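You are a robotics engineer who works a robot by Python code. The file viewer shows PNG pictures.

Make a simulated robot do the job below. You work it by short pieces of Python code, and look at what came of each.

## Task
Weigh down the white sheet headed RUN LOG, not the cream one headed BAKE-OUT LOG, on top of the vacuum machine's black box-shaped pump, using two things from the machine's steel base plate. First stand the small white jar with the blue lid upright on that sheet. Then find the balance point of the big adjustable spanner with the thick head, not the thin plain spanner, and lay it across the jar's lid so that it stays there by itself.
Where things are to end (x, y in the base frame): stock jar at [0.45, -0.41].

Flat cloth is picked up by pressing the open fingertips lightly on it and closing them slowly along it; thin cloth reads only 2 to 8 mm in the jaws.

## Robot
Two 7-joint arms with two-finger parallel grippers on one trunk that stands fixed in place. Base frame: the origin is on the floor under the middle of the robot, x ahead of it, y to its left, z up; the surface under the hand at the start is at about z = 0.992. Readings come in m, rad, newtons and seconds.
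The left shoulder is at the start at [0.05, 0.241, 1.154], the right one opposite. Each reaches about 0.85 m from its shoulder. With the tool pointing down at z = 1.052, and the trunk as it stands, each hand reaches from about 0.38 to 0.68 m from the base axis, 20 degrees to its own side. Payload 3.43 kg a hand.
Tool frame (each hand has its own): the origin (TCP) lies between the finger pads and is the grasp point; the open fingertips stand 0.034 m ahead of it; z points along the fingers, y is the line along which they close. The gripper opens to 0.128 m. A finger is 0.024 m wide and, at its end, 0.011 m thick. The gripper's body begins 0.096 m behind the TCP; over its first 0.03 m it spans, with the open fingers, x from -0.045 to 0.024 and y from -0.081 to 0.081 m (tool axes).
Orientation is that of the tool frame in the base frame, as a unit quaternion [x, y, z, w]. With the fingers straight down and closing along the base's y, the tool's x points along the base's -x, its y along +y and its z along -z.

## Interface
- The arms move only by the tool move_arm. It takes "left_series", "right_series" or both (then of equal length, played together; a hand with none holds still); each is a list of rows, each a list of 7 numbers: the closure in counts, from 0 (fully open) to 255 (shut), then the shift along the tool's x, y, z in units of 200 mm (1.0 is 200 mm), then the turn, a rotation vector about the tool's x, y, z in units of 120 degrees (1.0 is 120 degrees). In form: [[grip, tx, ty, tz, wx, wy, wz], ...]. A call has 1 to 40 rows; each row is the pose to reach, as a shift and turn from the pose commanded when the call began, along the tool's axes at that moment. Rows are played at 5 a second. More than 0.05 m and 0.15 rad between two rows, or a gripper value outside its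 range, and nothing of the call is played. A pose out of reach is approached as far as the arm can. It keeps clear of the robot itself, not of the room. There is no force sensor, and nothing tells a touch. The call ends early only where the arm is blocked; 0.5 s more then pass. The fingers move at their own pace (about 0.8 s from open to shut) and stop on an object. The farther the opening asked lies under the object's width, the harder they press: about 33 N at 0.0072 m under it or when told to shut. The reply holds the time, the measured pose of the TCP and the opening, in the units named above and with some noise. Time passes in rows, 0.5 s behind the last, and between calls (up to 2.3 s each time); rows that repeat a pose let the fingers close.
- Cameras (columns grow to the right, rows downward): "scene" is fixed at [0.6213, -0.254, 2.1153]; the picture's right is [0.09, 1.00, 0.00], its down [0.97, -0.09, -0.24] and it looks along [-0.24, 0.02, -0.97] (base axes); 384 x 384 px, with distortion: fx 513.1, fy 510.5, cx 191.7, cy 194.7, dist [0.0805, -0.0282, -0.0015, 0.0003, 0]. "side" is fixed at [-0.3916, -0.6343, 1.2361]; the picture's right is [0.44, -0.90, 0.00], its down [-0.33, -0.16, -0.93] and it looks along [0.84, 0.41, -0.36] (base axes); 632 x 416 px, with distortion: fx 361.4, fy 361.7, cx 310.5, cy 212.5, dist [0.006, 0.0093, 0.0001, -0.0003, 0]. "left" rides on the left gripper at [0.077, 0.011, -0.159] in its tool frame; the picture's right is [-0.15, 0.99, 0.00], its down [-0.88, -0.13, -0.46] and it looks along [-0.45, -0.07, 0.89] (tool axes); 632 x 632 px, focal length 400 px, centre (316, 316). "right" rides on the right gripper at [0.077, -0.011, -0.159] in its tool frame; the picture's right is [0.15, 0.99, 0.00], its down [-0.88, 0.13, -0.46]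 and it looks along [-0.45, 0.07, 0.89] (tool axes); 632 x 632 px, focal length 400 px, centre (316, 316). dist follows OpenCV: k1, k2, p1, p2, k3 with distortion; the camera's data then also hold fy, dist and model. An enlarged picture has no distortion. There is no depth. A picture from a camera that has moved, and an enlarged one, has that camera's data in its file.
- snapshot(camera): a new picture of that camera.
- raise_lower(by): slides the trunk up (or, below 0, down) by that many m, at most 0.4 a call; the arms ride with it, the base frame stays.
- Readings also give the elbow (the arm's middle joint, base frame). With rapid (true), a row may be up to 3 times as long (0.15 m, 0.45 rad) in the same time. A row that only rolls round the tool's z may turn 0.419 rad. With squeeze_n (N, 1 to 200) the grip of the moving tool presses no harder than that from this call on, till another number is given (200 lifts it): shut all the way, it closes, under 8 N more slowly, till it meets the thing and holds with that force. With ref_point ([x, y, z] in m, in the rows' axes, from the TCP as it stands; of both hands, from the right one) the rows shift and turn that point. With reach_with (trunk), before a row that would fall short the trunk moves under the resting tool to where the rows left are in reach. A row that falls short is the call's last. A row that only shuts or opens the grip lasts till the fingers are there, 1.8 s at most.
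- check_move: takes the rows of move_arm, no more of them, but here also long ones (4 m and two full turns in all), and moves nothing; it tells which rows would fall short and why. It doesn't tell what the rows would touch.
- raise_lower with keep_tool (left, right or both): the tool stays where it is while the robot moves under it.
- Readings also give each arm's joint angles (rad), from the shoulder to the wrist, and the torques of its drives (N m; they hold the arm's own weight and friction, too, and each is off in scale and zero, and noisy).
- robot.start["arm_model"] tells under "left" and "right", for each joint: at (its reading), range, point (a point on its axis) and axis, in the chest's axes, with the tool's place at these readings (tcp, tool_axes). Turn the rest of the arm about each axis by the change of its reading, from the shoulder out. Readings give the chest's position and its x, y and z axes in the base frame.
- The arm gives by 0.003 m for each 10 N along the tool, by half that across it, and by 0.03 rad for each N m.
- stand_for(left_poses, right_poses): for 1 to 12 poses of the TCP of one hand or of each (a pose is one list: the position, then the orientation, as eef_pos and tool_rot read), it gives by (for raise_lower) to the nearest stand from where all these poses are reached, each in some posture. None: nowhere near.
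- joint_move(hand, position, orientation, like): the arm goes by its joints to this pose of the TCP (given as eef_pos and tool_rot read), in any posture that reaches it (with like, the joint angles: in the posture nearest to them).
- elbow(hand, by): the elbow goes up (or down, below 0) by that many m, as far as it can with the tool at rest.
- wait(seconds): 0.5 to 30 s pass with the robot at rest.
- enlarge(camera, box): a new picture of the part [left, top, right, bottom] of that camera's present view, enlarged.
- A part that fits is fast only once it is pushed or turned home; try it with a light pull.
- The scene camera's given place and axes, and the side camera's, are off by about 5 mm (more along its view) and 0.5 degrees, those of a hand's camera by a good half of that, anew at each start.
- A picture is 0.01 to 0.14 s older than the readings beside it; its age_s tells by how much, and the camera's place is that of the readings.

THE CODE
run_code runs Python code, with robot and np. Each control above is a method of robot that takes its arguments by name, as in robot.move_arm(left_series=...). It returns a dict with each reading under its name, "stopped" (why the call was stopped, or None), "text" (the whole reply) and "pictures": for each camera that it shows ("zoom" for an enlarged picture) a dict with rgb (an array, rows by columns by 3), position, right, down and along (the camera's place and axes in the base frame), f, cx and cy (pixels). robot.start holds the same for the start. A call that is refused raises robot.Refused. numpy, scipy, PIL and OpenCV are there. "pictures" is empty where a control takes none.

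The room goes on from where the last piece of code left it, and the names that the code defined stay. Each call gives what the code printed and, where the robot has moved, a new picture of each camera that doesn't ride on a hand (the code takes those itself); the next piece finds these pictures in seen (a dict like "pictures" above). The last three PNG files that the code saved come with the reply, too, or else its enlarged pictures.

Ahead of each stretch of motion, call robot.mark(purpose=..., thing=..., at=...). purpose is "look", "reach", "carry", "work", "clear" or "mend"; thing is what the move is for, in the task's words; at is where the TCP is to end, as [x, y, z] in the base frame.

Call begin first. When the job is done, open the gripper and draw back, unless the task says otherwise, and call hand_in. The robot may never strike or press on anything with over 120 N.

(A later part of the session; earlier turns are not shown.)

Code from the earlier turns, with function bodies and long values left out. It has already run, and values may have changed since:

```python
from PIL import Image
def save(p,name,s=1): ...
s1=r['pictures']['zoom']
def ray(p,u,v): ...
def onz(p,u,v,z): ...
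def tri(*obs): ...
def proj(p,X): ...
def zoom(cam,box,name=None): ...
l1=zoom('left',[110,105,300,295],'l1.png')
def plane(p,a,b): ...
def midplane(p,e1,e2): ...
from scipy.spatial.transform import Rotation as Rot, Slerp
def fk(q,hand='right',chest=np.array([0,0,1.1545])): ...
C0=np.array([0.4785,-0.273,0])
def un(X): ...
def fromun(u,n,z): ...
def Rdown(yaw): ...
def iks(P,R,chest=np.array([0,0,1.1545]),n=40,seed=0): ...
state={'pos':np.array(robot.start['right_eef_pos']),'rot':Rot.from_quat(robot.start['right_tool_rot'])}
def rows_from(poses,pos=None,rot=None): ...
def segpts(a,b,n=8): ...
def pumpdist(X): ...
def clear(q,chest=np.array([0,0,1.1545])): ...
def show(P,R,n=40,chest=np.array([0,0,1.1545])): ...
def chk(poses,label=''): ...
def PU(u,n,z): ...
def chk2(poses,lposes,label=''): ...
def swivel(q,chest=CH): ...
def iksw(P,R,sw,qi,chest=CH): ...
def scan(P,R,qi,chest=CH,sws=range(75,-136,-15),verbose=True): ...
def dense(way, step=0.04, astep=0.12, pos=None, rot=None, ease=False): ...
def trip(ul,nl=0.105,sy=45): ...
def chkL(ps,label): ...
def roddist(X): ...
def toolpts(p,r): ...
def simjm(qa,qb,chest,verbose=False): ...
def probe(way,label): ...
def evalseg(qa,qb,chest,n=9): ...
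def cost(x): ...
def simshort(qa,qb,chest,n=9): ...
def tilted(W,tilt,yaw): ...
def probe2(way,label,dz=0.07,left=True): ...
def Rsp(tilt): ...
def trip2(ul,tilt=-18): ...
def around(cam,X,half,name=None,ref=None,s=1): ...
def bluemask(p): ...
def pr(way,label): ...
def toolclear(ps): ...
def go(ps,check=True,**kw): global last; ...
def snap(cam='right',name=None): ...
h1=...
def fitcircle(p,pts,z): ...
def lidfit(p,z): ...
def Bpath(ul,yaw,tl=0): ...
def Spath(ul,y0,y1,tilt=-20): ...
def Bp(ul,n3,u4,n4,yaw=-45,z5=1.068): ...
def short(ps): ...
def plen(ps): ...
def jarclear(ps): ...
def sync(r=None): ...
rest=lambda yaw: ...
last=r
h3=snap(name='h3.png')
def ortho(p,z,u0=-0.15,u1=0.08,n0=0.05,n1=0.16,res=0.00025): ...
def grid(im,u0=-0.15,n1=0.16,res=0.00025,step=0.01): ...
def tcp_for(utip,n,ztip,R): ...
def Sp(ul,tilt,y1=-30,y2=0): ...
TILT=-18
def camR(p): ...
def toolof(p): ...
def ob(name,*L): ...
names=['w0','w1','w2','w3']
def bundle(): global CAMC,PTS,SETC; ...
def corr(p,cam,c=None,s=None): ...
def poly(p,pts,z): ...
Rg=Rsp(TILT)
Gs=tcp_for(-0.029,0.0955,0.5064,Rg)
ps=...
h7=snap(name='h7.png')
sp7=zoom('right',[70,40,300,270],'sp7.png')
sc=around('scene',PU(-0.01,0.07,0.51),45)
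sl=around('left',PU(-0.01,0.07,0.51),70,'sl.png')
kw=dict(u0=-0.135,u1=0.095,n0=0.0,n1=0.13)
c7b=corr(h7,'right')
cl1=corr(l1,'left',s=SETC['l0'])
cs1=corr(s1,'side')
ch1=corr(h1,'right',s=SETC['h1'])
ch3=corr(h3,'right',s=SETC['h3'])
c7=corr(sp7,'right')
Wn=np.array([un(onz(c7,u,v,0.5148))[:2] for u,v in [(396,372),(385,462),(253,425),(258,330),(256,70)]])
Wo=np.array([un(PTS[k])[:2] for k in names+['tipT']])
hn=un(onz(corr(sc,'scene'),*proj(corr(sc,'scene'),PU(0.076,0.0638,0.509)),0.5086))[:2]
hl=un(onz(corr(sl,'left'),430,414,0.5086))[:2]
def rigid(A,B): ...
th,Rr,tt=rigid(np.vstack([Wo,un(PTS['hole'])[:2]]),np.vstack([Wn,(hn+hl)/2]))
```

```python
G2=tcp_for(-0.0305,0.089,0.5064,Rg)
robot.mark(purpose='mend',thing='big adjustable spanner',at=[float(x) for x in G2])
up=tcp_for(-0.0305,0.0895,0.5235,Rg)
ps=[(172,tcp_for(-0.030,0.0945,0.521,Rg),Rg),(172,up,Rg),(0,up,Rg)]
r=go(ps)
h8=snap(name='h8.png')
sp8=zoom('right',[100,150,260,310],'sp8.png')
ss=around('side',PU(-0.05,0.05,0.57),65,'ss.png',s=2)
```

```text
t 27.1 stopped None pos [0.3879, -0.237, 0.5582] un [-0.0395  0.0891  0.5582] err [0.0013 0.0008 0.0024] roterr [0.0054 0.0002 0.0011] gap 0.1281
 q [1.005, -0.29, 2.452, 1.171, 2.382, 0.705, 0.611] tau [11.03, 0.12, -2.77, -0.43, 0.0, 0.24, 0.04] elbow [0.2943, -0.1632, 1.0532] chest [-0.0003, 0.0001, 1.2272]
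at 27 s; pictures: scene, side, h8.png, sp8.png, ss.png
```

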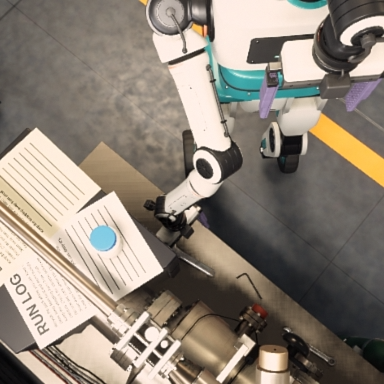

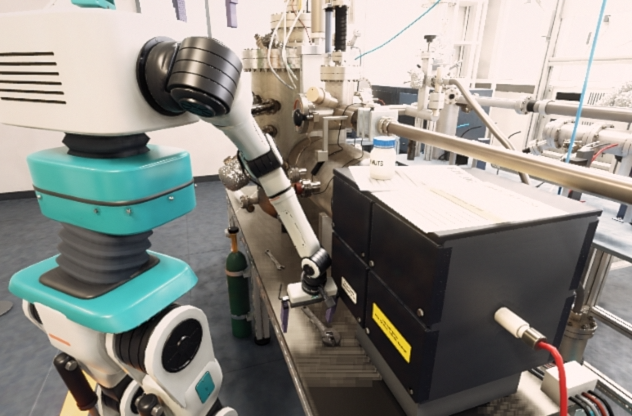

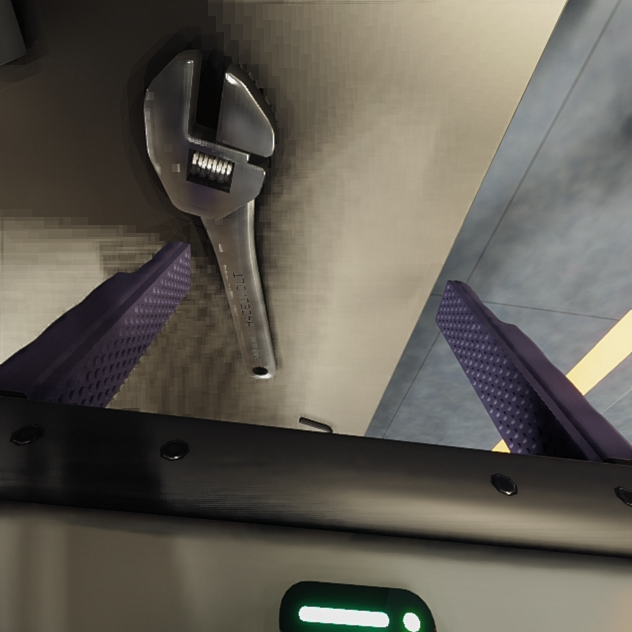

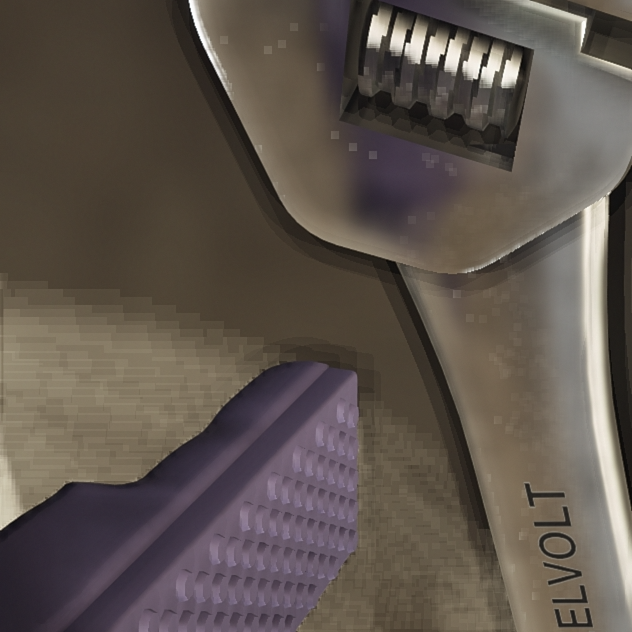

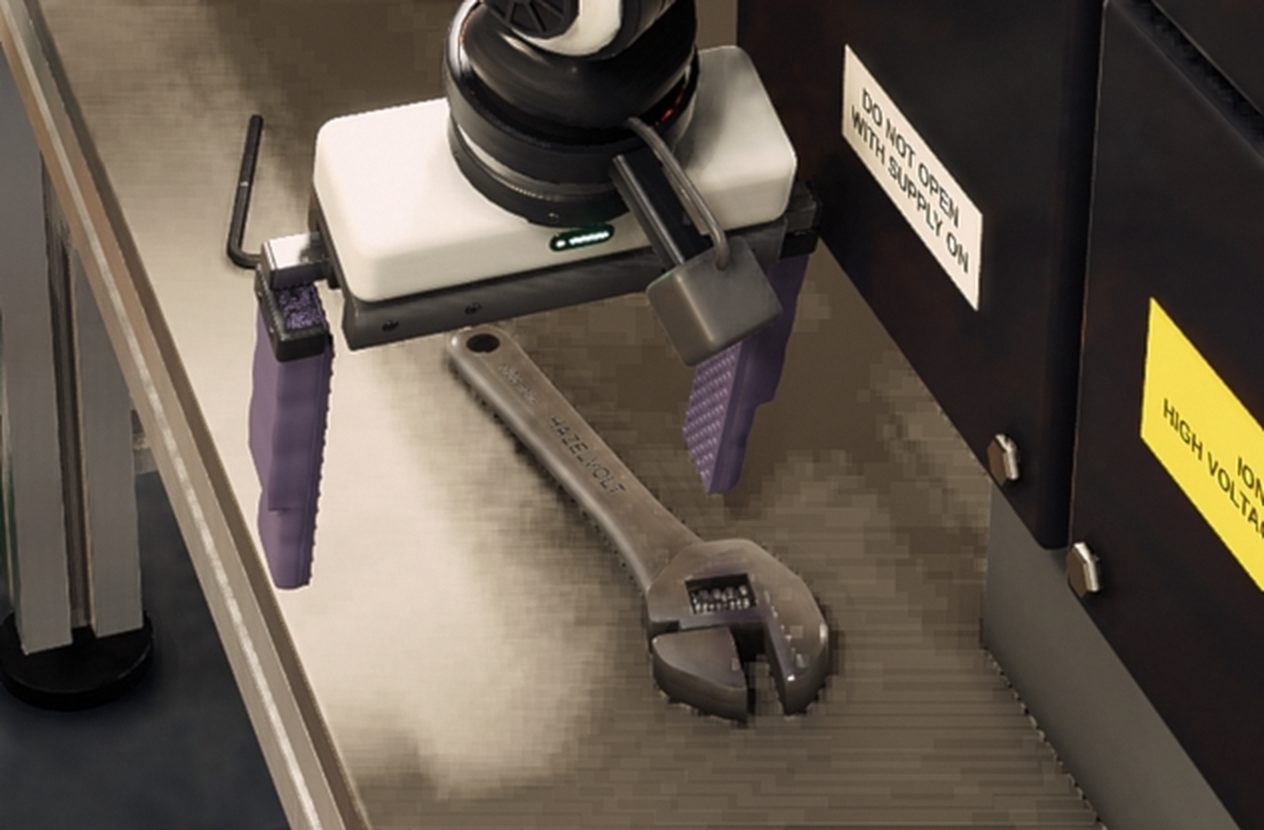

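```python
c8=corr(sp8,'right');cs=corr(ss,'side')
print('window',[un(onz(c8,u,v,0.5148))[:2] for u,v in [(534,50),(512,171),(340,120)]],Wn[:3])
X,e=tri((c8,357,371),(cs,710/2,492/2));print('finger corner',un(X),e)
Pt,Rt=toolof(h8);print('by pose',un(Pt+Rt.apply([0.012,-0.064,0.034])),un(Pt+Rt.apply([0.012,0.064,0.034])))
print('handle edge',[un(onz(c8,u,v,0.5075))[:2] for u,v in [(398,262),(425,330),(455,420)]])
```

```text
window [array([-0.081 ,  0.0459]), array([-0.0661,  0.0435]), array([-0.0691,  0.0241])] [[-0.0808  0.0447]
 [-0.0657  0.0426]
 [-0.0685  0.0231]]
finger corner [-0.0436  0.027   0.5267] [0.0003, 0.0003]
by pose [-0.0389  0.0266  0.5208] [-0.0404  0.1546  0.5212]
handle edge [array([-0.0467,  0.0277]), array([-0.037 ,  0.0307]), array([-0.0228,  0.0342])]
at 27 s; pictures: none, as the robot has not moved
```

```python
zt=0.5060
ps=[(0,tcp_for(-0.032,0.089,0.513,Rg),Rg),(0,tcp_for(-0.0325,0.089,zt,Rg),Rg),(8,tcp_for(-0.0325,0.089,zt,Rg),Rg)]
for k in range(1,6):
    ps.append((8+28*k,tcp_for(-0.0325-0.0032*k,0.089+0.0008*k,zt,Rg),Rg))
r=go(ps)
h9=snap(name='h9.png')
ss=around('side',PU(-0.06,0.08,0.52),53,'ss.png',s=2)
```

```text
t 29.4 stopped None pos [0.3722, -0.2469, 0.5414] un [-0.0576  0.0931  0.5414] err [0.0009 0.001  0.0031] roterr [ 0.0074 -0.003  -0.0036] gap 0.0792
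 q [0.942, -0.253, 2.445, 1.119, 2.416, 0.709, 0.579] tau [9.84, -0.31, -1.87, 0.06, -0.06, 0.15, 0.04] elbow [0.2903, -0.176, 1.0393] chest [-0.0002, 0.0001, 1.2272]
at 30 s; pictures: scene, side, h9.png, ss.png
```

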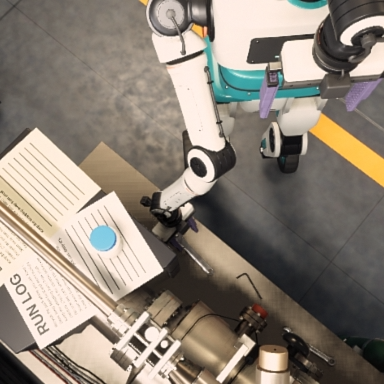

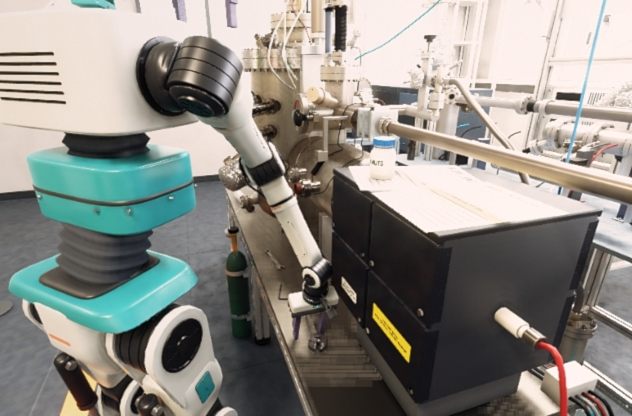

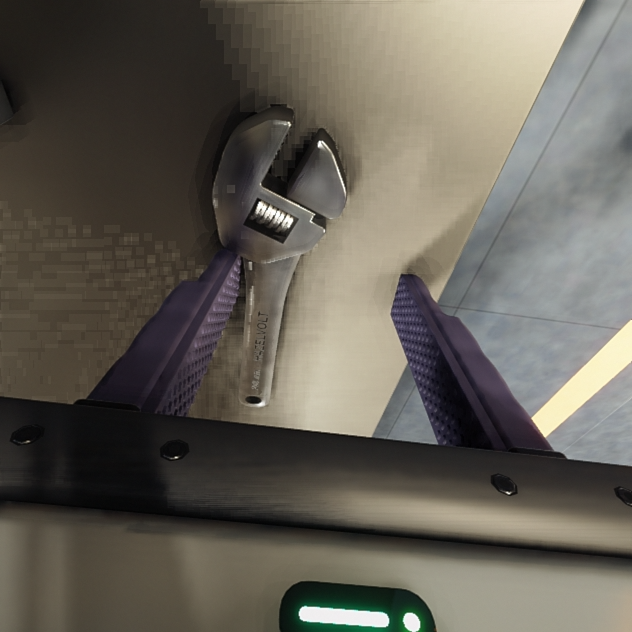

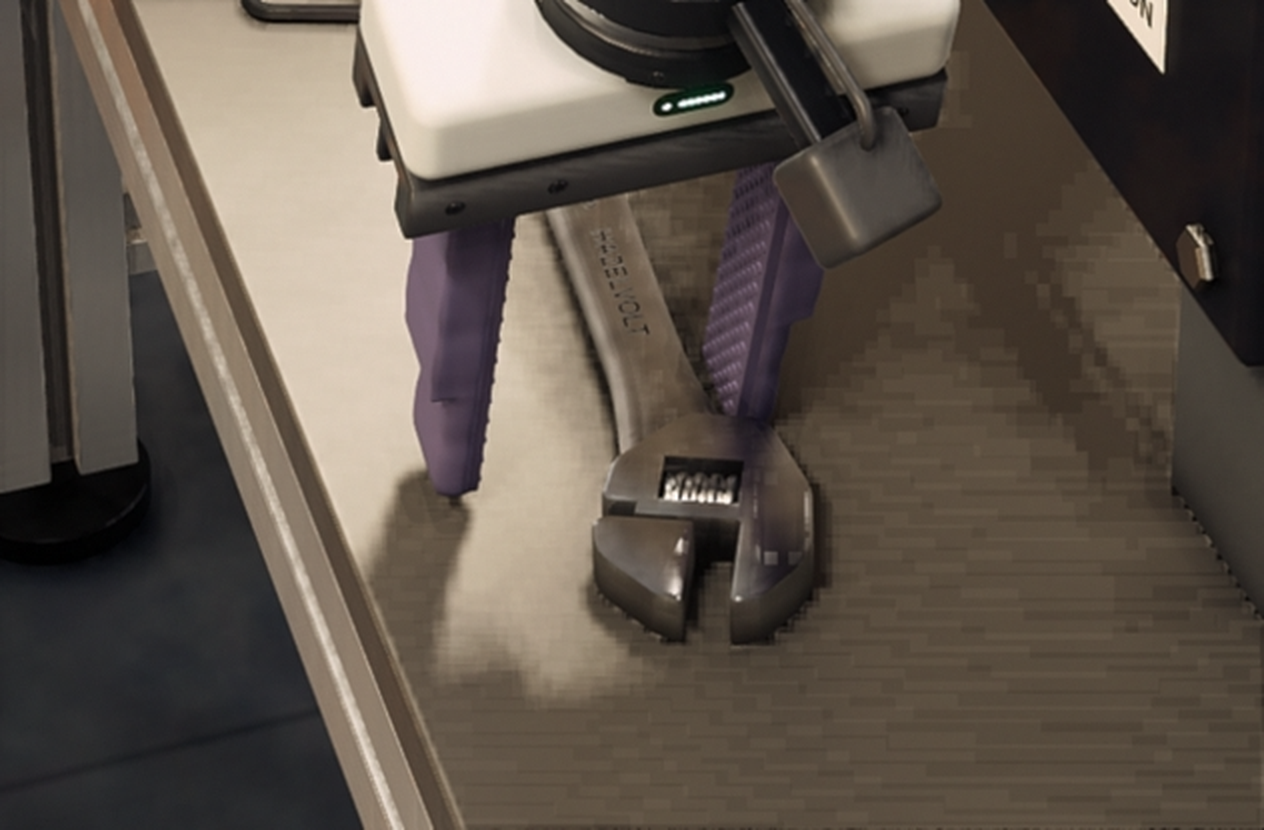

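```python
h10=snap(name='h10.png')
sp9=zoom('right',[190,170,370,350],'sp9.png')
ss=around('side',PU(-0.06,0.08,0.52),53,'ss.png',s=2)
Pt,Rt=toolof(h10);print('tool',un(Pt),'cmd',un(state['pos']),(Rt*Rg.inv()).as_rotvec(),un(Pt+Rt.apply([0.012,0,0.034])))
```

```text
tool [-0.0595  0.093   0.5403] cmd [-0.059   0.093   0.5383] [ 0.0067 -0.0002 -0.0003] [-0.0602  0.093   0.5042]
at 30 s; pictures: h10.png, sp9.png, ss.png
```

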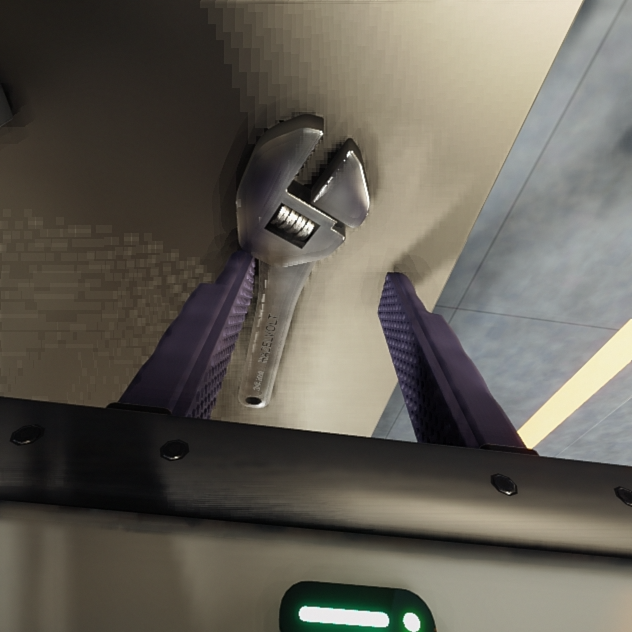

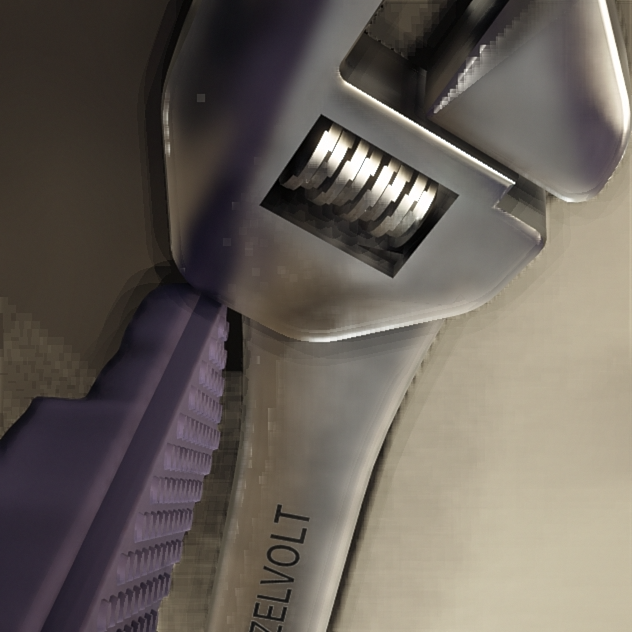

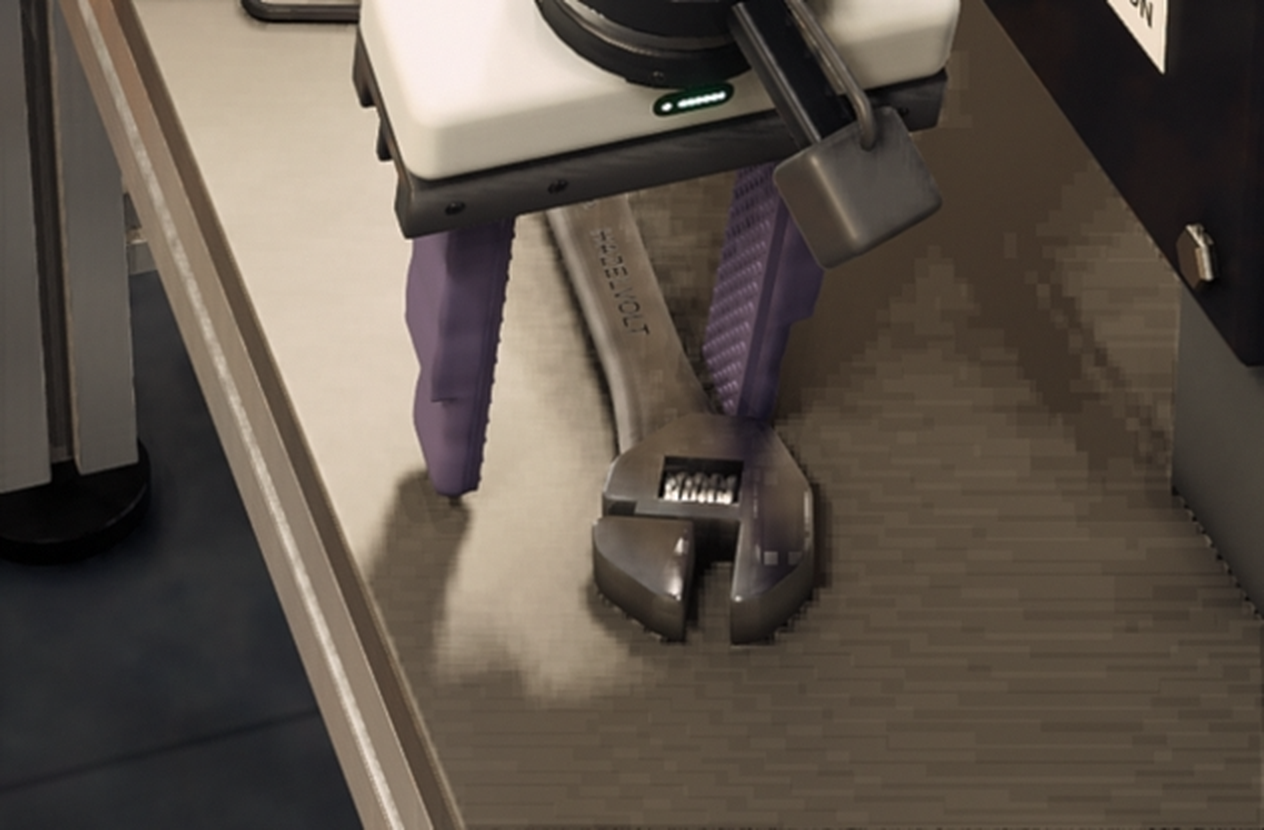

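```python
def sppose(c,uvs,z=0.5148,hole=None):
    Wn=np.array([un(onz(c,u,v,z))[:2] for u,v in uvs]);A=Wo[:len(uvs)]
    if hole is not None: A=np.vstack([A,un(PTS['hole'])[:2]]);Wn=np.vstack([Wn,hole])
    return rigid(A,Wn)
c9=corr(sp9,'right')
th,Rr,tt=sppose(c9,[(459,196),(393,277),(260,204),(323,115)],hole=un(onz(corr(h10,'right'),254,400.5,0.5086))[:2]);print(np.degrees(th))
print('COM',Rr@[-0.043,0.095]+tt)
for pt in [(-0.0504,0.0823),(-0.04,0.0842),(-0.025,0.0855),(-0.0565,0.0757),(-0.0545,0.083),(-0.0528,0.0915),(-0.029,0.1062)]:print(pt,Rr@pt+tt)
```

```text
-5.493442519609354
COM [-0.0514  0.074 ]
(-0.0504, 0.0823) [-0.06   0.062]
(-0.04, 0.0842) [-0.0495  0.0629]
(-0.025, 0.0855) [-0.0344  0.0628]
(-0.0565, 0.0757) [-0.0667  0.0561]
(-0.0545, 0.083) [-0.064   0.0631]
(-0.0528, 0.0915) [-0.0615  0.0714]
(-0.029, 0.1062) [-0.0364  0.0838]
at 30 s; pictures: none, as the robot has not moved
```

```python
G3=tcp_for(-0.043,0.093,0.5050,Rg)
robot.mark(purpose='reach',thing='big adjustable spanner',at=[float(x) for x in G3])
r=go([(148,G3,Rg),(185,G3,Rg),(255,G3,Rg)],squeeze_n=200)
h11=snap(name='h11.png')
sp10=zoom('right',[230,170,410,350],'sp10.png')
ss=around('side',PU(-0.06,0.08,0.52),53,'ss.png',s=2)
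```

```text
t 31.1 stopped None pos [0.3752, -0.2439, 0.5408] un [-0.0534  0.0931  0.5408] err [0.     0.0001 0.0035] roterr [ 0.0075  0.001  -0.0005] gap 0.0263
 q [0.942, -0.255, 2.447, 1.1, 2.402, 0.695, 0.599] tau [10.57, 0.14, -2.42, 0.68, 0.06, 0.11, -0.02] elbow [0.2837, -0.1749, 1.0383] chest [-0.0002, 0.0, 1.2272]
at 31 s; pictures: scene, side, h11.png, sp10.png, ss.png
```

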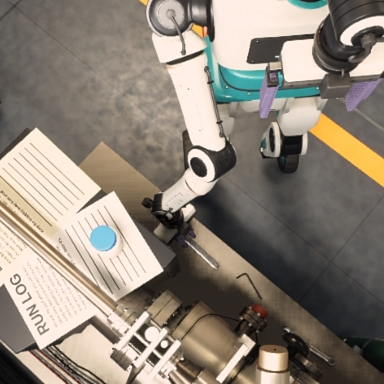

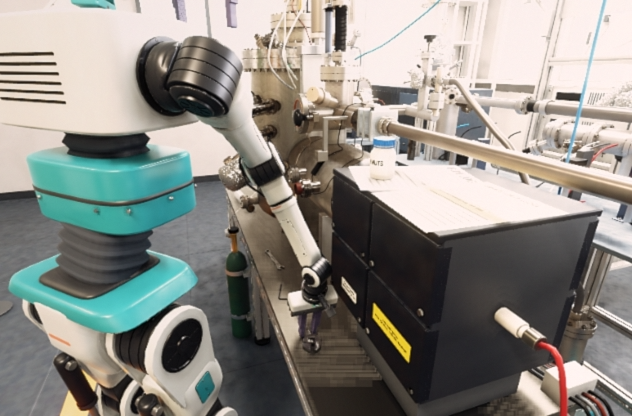

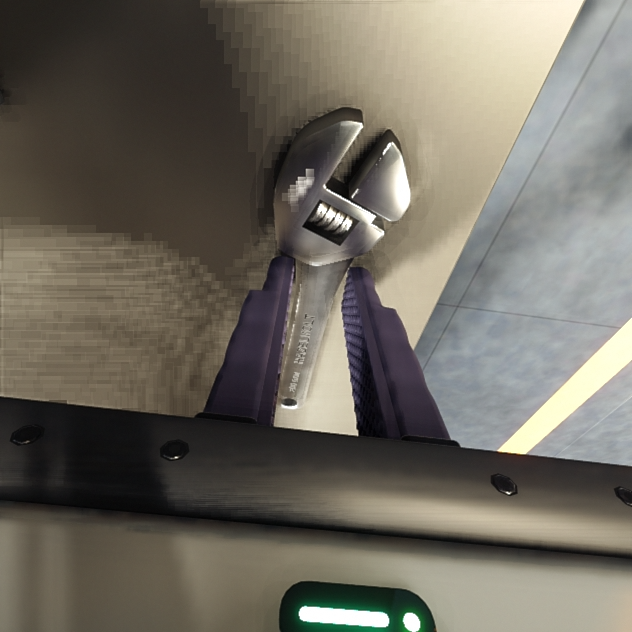

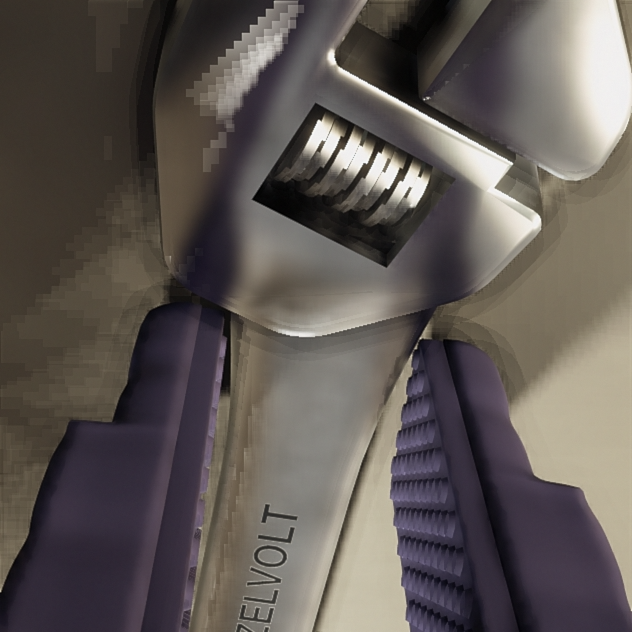

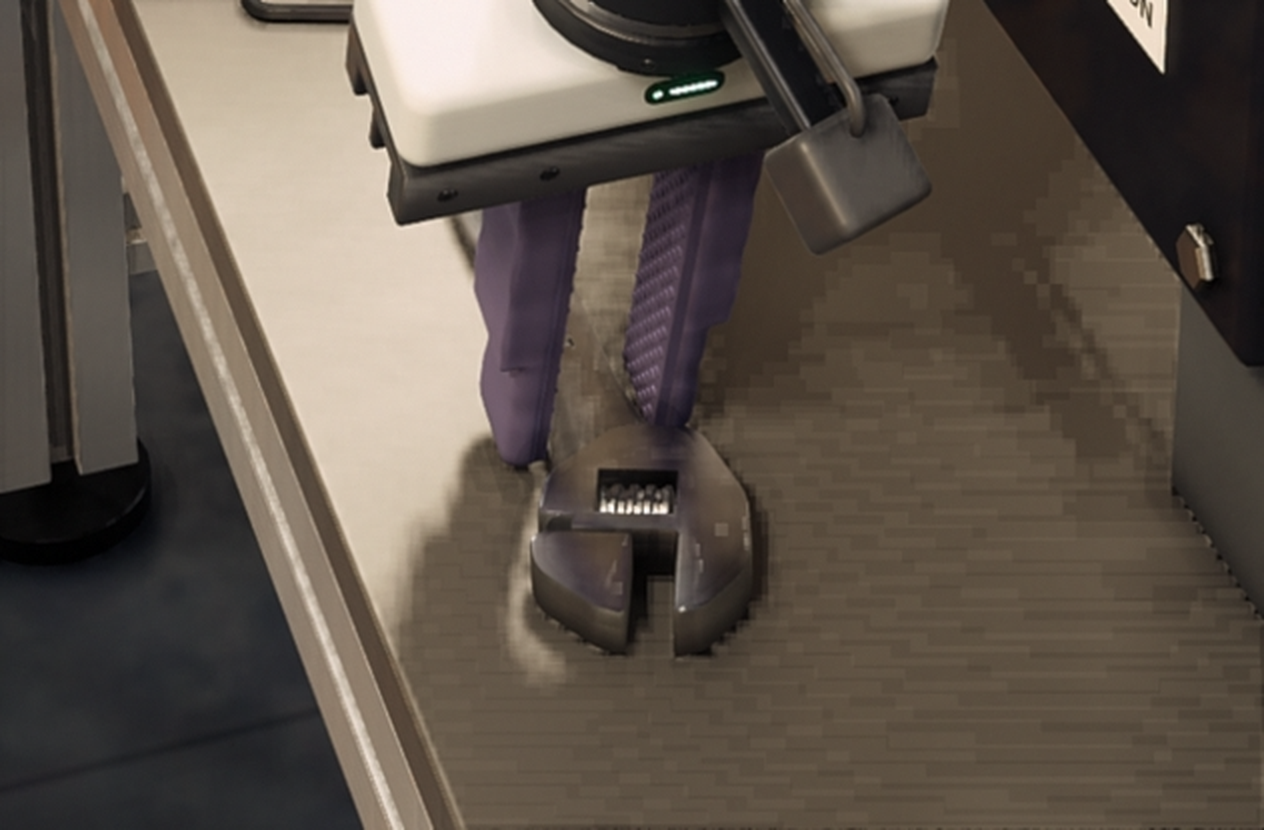

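```python
c10=corr(sp10,'right')
W10=[(455,179),(387,267),(252,199),(316,103)]
th,Rr,tt=sppose(c10,W10,hole=un(onz(corr(h11,'right'),289,402.5,0.5086))[:2]);print(np.degrees(th))
com=Rr@[-0.043,0.095]+tt;print('COM',com)
Pt,Rt=toolof(h11);print('corner',un(Pt+Rt.apply([0.012,0,0.034])))
Ptg,Rtg=Pt,Rt
COMt=Rt.inv().apply(PU(com[0],com[1],0.508)-Pt);print('COM in tool',COMt)
# head's underside (back edge and tip) in tool axes
hb=Rr@[-0.054,0.090]+tt;HBt=Rt.inv().apply(PU(hb[0],hb[1],0.5012)-Pt);print('head back underside',HBt)
robot.mark(purpose='carry',thing='big adjustable spanner',at=[0.445,-0.414,1.126])
r=go([(255,tcp_for(-0.044,0.094,0.513,Rg),Rg),(255,tcp_for(-0.050,0.097,0.53,Rg),Rg),(255,tcp_for(-0.058,0.100,0.542,Rg),Rg)])
h12=snap(name='h12.png')
sp11=zoom('right',[230,170,410,350],'sp11.png')
ss=around('side',PU(-0.06,0.10,0.54),53,'ss.png',s=2)
```

```text
-2.1709563764433963
COM [-0.0503  0.0918]
corner [-0.0531  0.093   0.5019]
COM in tool [ 0.0074 -0.0013  0.0291]
head back underside [ 0.0202 -0.0058  0.0321]
t 32.1 stopped None pos [0.3592, -0.2508, 0.5761] un [-0.0696  0.0994  0.5761] err [-0.0004 -0.0012  0.0018] roterr [ 0.0038 -0.0002 -0.0018] gap 0.0259
 q [1.056, -0.311, 2.48, 1.353, 2.468, 0.796, 0.476] tau [12.0, 0.39, -3.47, 0.22, 0.04, 0.53, 0.12] elbow [0.3019, -0.1583, 1.0654] chest [-0.0002, 0.0001, 1.2268]
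at 32 s; pictures: scene, side, h12.png, sp11.png, ss.png
```

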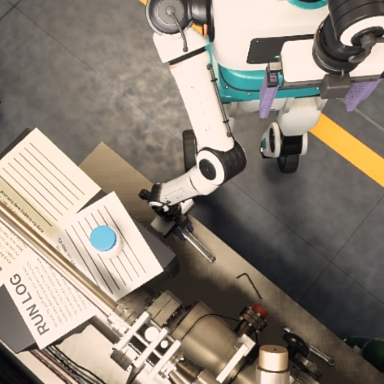

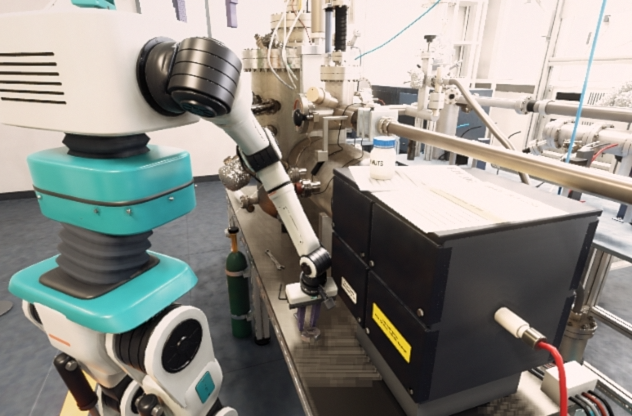

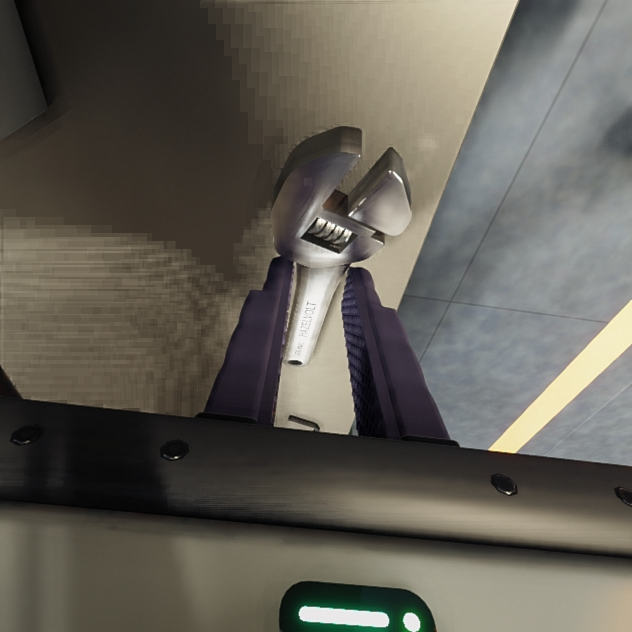

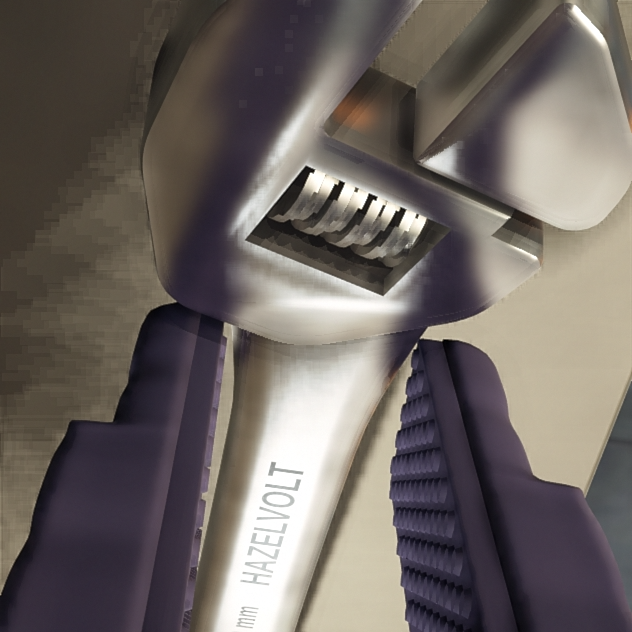

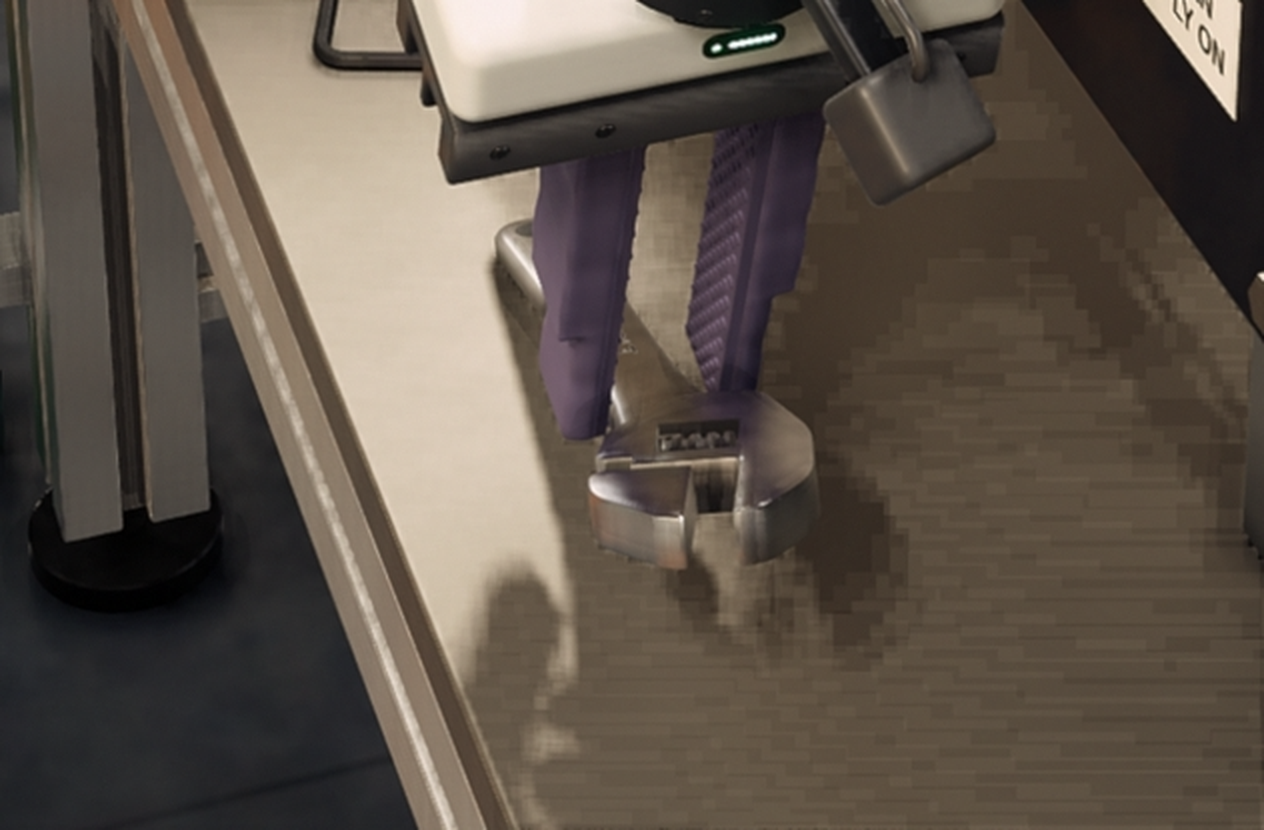

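```python
R8=Rsp(-8)
ud=-0.122
down=[(255,tcp_for(-0.078,0.101,0.536,Rg),Rg),(255,tcp_for(-0.102,0.102,0.521,Rg),Rg),(255,tcp_for(-0.118,0.102,0.510,Rg),Rg),(255,tcp_for(ud,0.102,0.5058,Rg),Rg)]
G4=tcp_for(ud+0.0155,0.1015,0.5036,R8)
reg=[(178,down[-1][1],Rg),(178,tcp_for(ud+0.008,0.102,0.5055,Rsp(-13)),Rsp(-13)),(178,G4,R8)]
def Tp(R,zend=1.104,ul=-0.31,ue=-0.098):
    L=[(-0.115,0.104,0.53),(-0.16,0.11,0.60),(-0.235,0.113,0.72),(ul+0.012,0.108,0.86),(ul,0.08,0.98),(ul+0.008,0.04,1.07),(-0.24,-0.03,1.112),(ue,-0.078,zend)]
    return [(255,tcp_for(*l,R),R) for l in L]
print(short(down+reg+[(255,G4,R8)]+Tp(R8)))
robot.mark(purpose='mend',thing='big adjustable spanner',at=[float(x) for x in G4])
r=go(down+reg)
h13=snap(name='h13.png')
sp12=zoom('right',[230,150,410,330],'sp12.png')
ss=around('side',PU(-0.12,0.10,0.52),53,'ss.png',s=2)
```

```text
row 16 (row 16: the arm would meet the other arm; short by 0.065 m and 0.0 rad; a
t 34.2 stopped None pos [0.3302, -0.2792, 0.5405] un [-0.1102  0.0994  0.5405] err [ 0.0022 -0.0008  0.0032] roterr [ 0.0046 -0.0008 -0.0015] gap 0.039
 q [0.951, -0.283, 2.426, 1.201, 2.309, 0.616, 0.663] tau [10.87, 0.07, -2.0, 0.97, -0.07, 0.21, 0.1] elbow [0.2857, -0.1665, 1.0408] chest [-0.0002, -0.0001, 1.2273]
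at 34 s; pictures: scene, side, h13.png, sp12.png, ss.png
```

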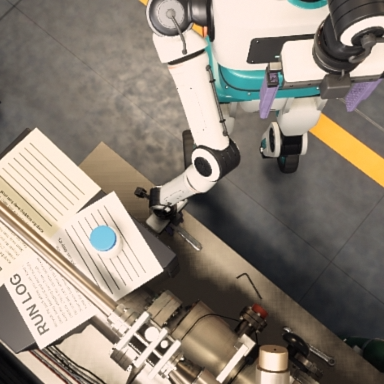

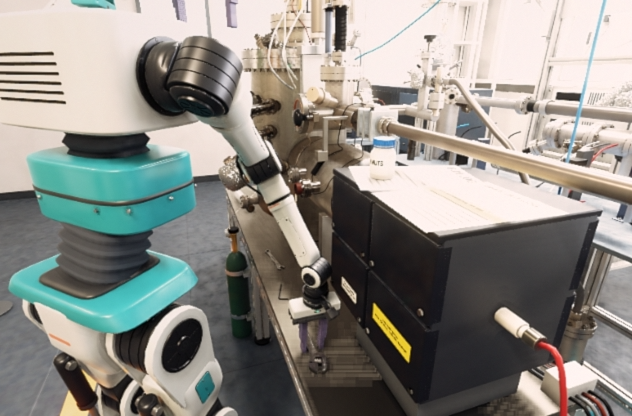

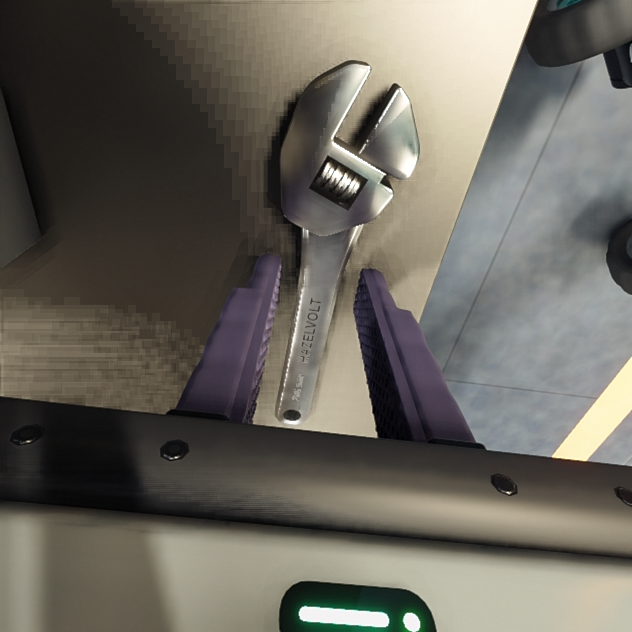

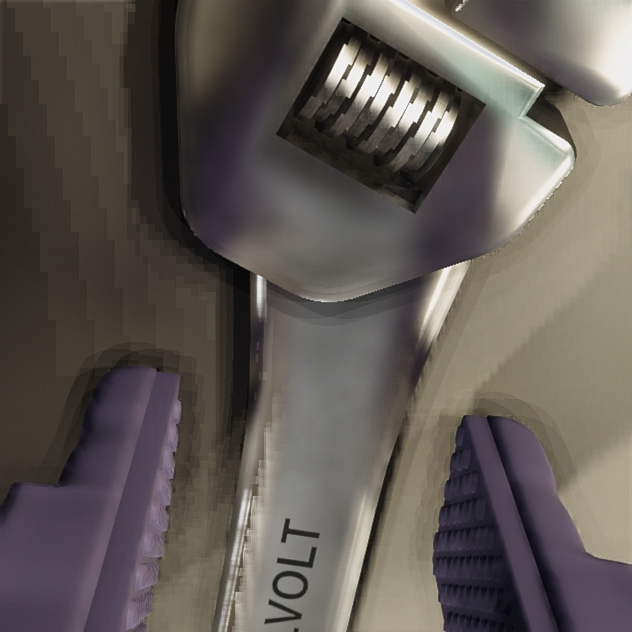

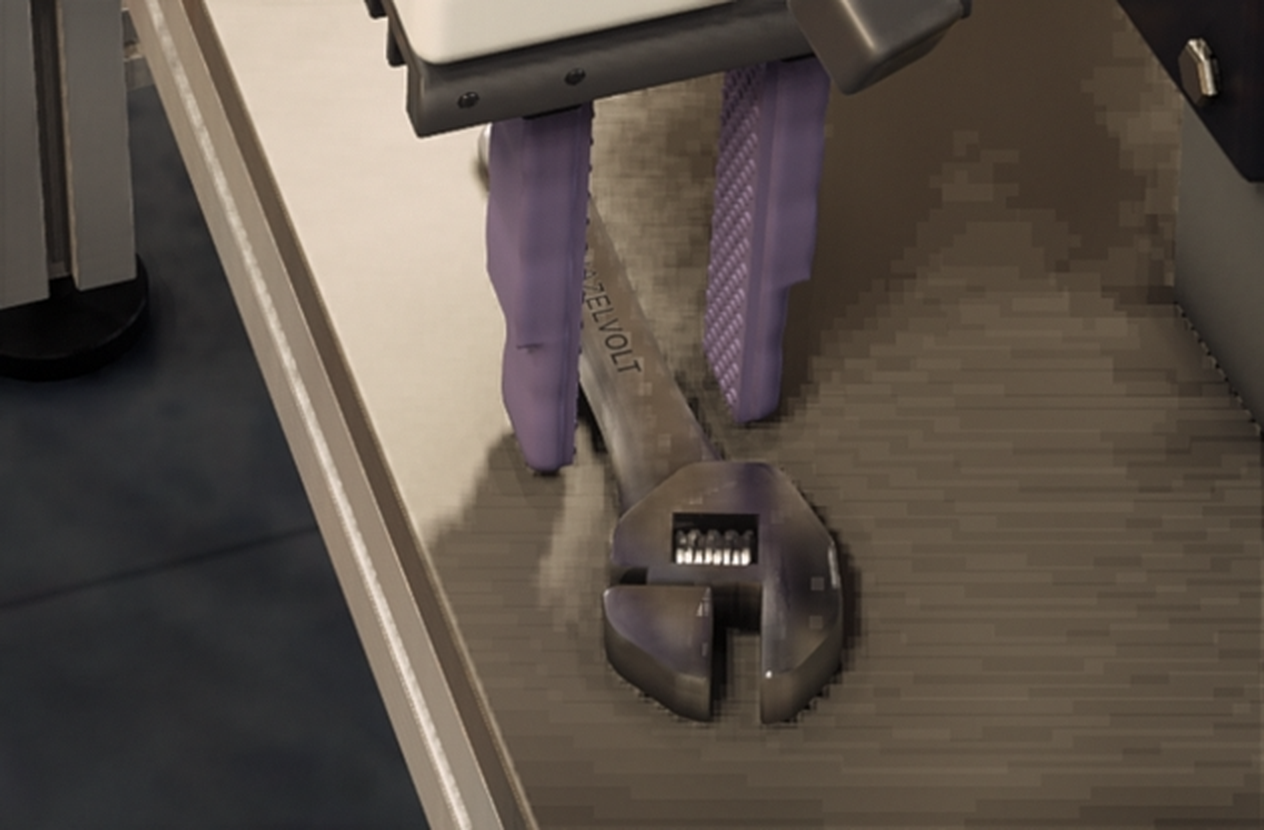

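```python
c12=corr(sp12,'right')
th,Rr,tt=sppose(c12,[(486,104),(415,213),(277,134),(344,17)],hole=un(onz(corr(h13,'right'),291.5,416,0.5086))[:2]);print(np.degrees(th))
Pt,Rt=toolof(h13)
for x in (0.012,0,-0.012):
    c=un(Pt+Rt.apply([x,0,0.034]));print(c,'orig',Rr.T@(c[:2]-tt))
r=go([(255,G4,R8)])
h14=snap(name='h14.png');sp13=zoom('right',[230,150,410,330],'sp13.png')
r=go([(255,tcp_for(-0.109,0.102,0.511,R8),R8),(255,tcp_for(-0.115,0.104,0.526,R8),R8)])
h15=snap(name='h15.png');sp14=zoom('right',[230,150,410,330],'sp14.png')
Image.fromarray(np.hstack([h14['rgb'][40:440,220:460],h15['rgb'][40:440,220:460]])).resize((960,800),Image.LANCZOS).save('cmp.png')
Image.fromarray(np.hstack([sp13['rgb'],sp14['rgb']])).save('cmp2.png')
ss=around('side',PU(-0.12,0.10,0.52),53,'ss.png',s=2)
```

```text
-1.7906955546275414
[-0.1174  0.0986  0.5034] orig [-0.034   0.0954]
[-0.1055  0.0987  0.5051] orig [-0.0221  0.0959]
[-0.0937  0.0988  0.5068] orig [-0.0102  0.0964]
t 35.4 stopped None pos [0.3302, -0.2791, 0.5405] un [-0.1102  0.0995  0.5405] err [ 0.0022 -0.0007  0.0032] roterr [ 0.0054 -0.0027 -0.0015] gap 0.0222
 q [0.951, -0.283, 2.426, 1.203, 2.311, 0.616, 0.661] tau [10.51, 0.09, -2.89, 0.72, -0.11, 0.23, 0.11] elbow [0.2857, -0.1665, 1.0408] chest [-0.0002, 0.0, 1.2273]
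t 36.3 stopped None pos [0.3209, -0.2837, 0.5615] un [-0.12    0.1027  0.5615] err [ 0.0007 -0.0011  0.0018] roterr [0.0075 0.0024 0.0014] gap 0.0223
 q [1.018, -0.3, 2.463, 1.335, 2.358, 0.663, 0.562] tau [11.15, 0.82, -2.96, 0.37, -0.05, 0.06, 0.1] elbow [0.2963, -0.1624, 1.0594] chest [0.0008, -0.0006, 1.2276]
at 36 s; pictures: scene, side, cmp.png, cmp2.png, ss.png
```

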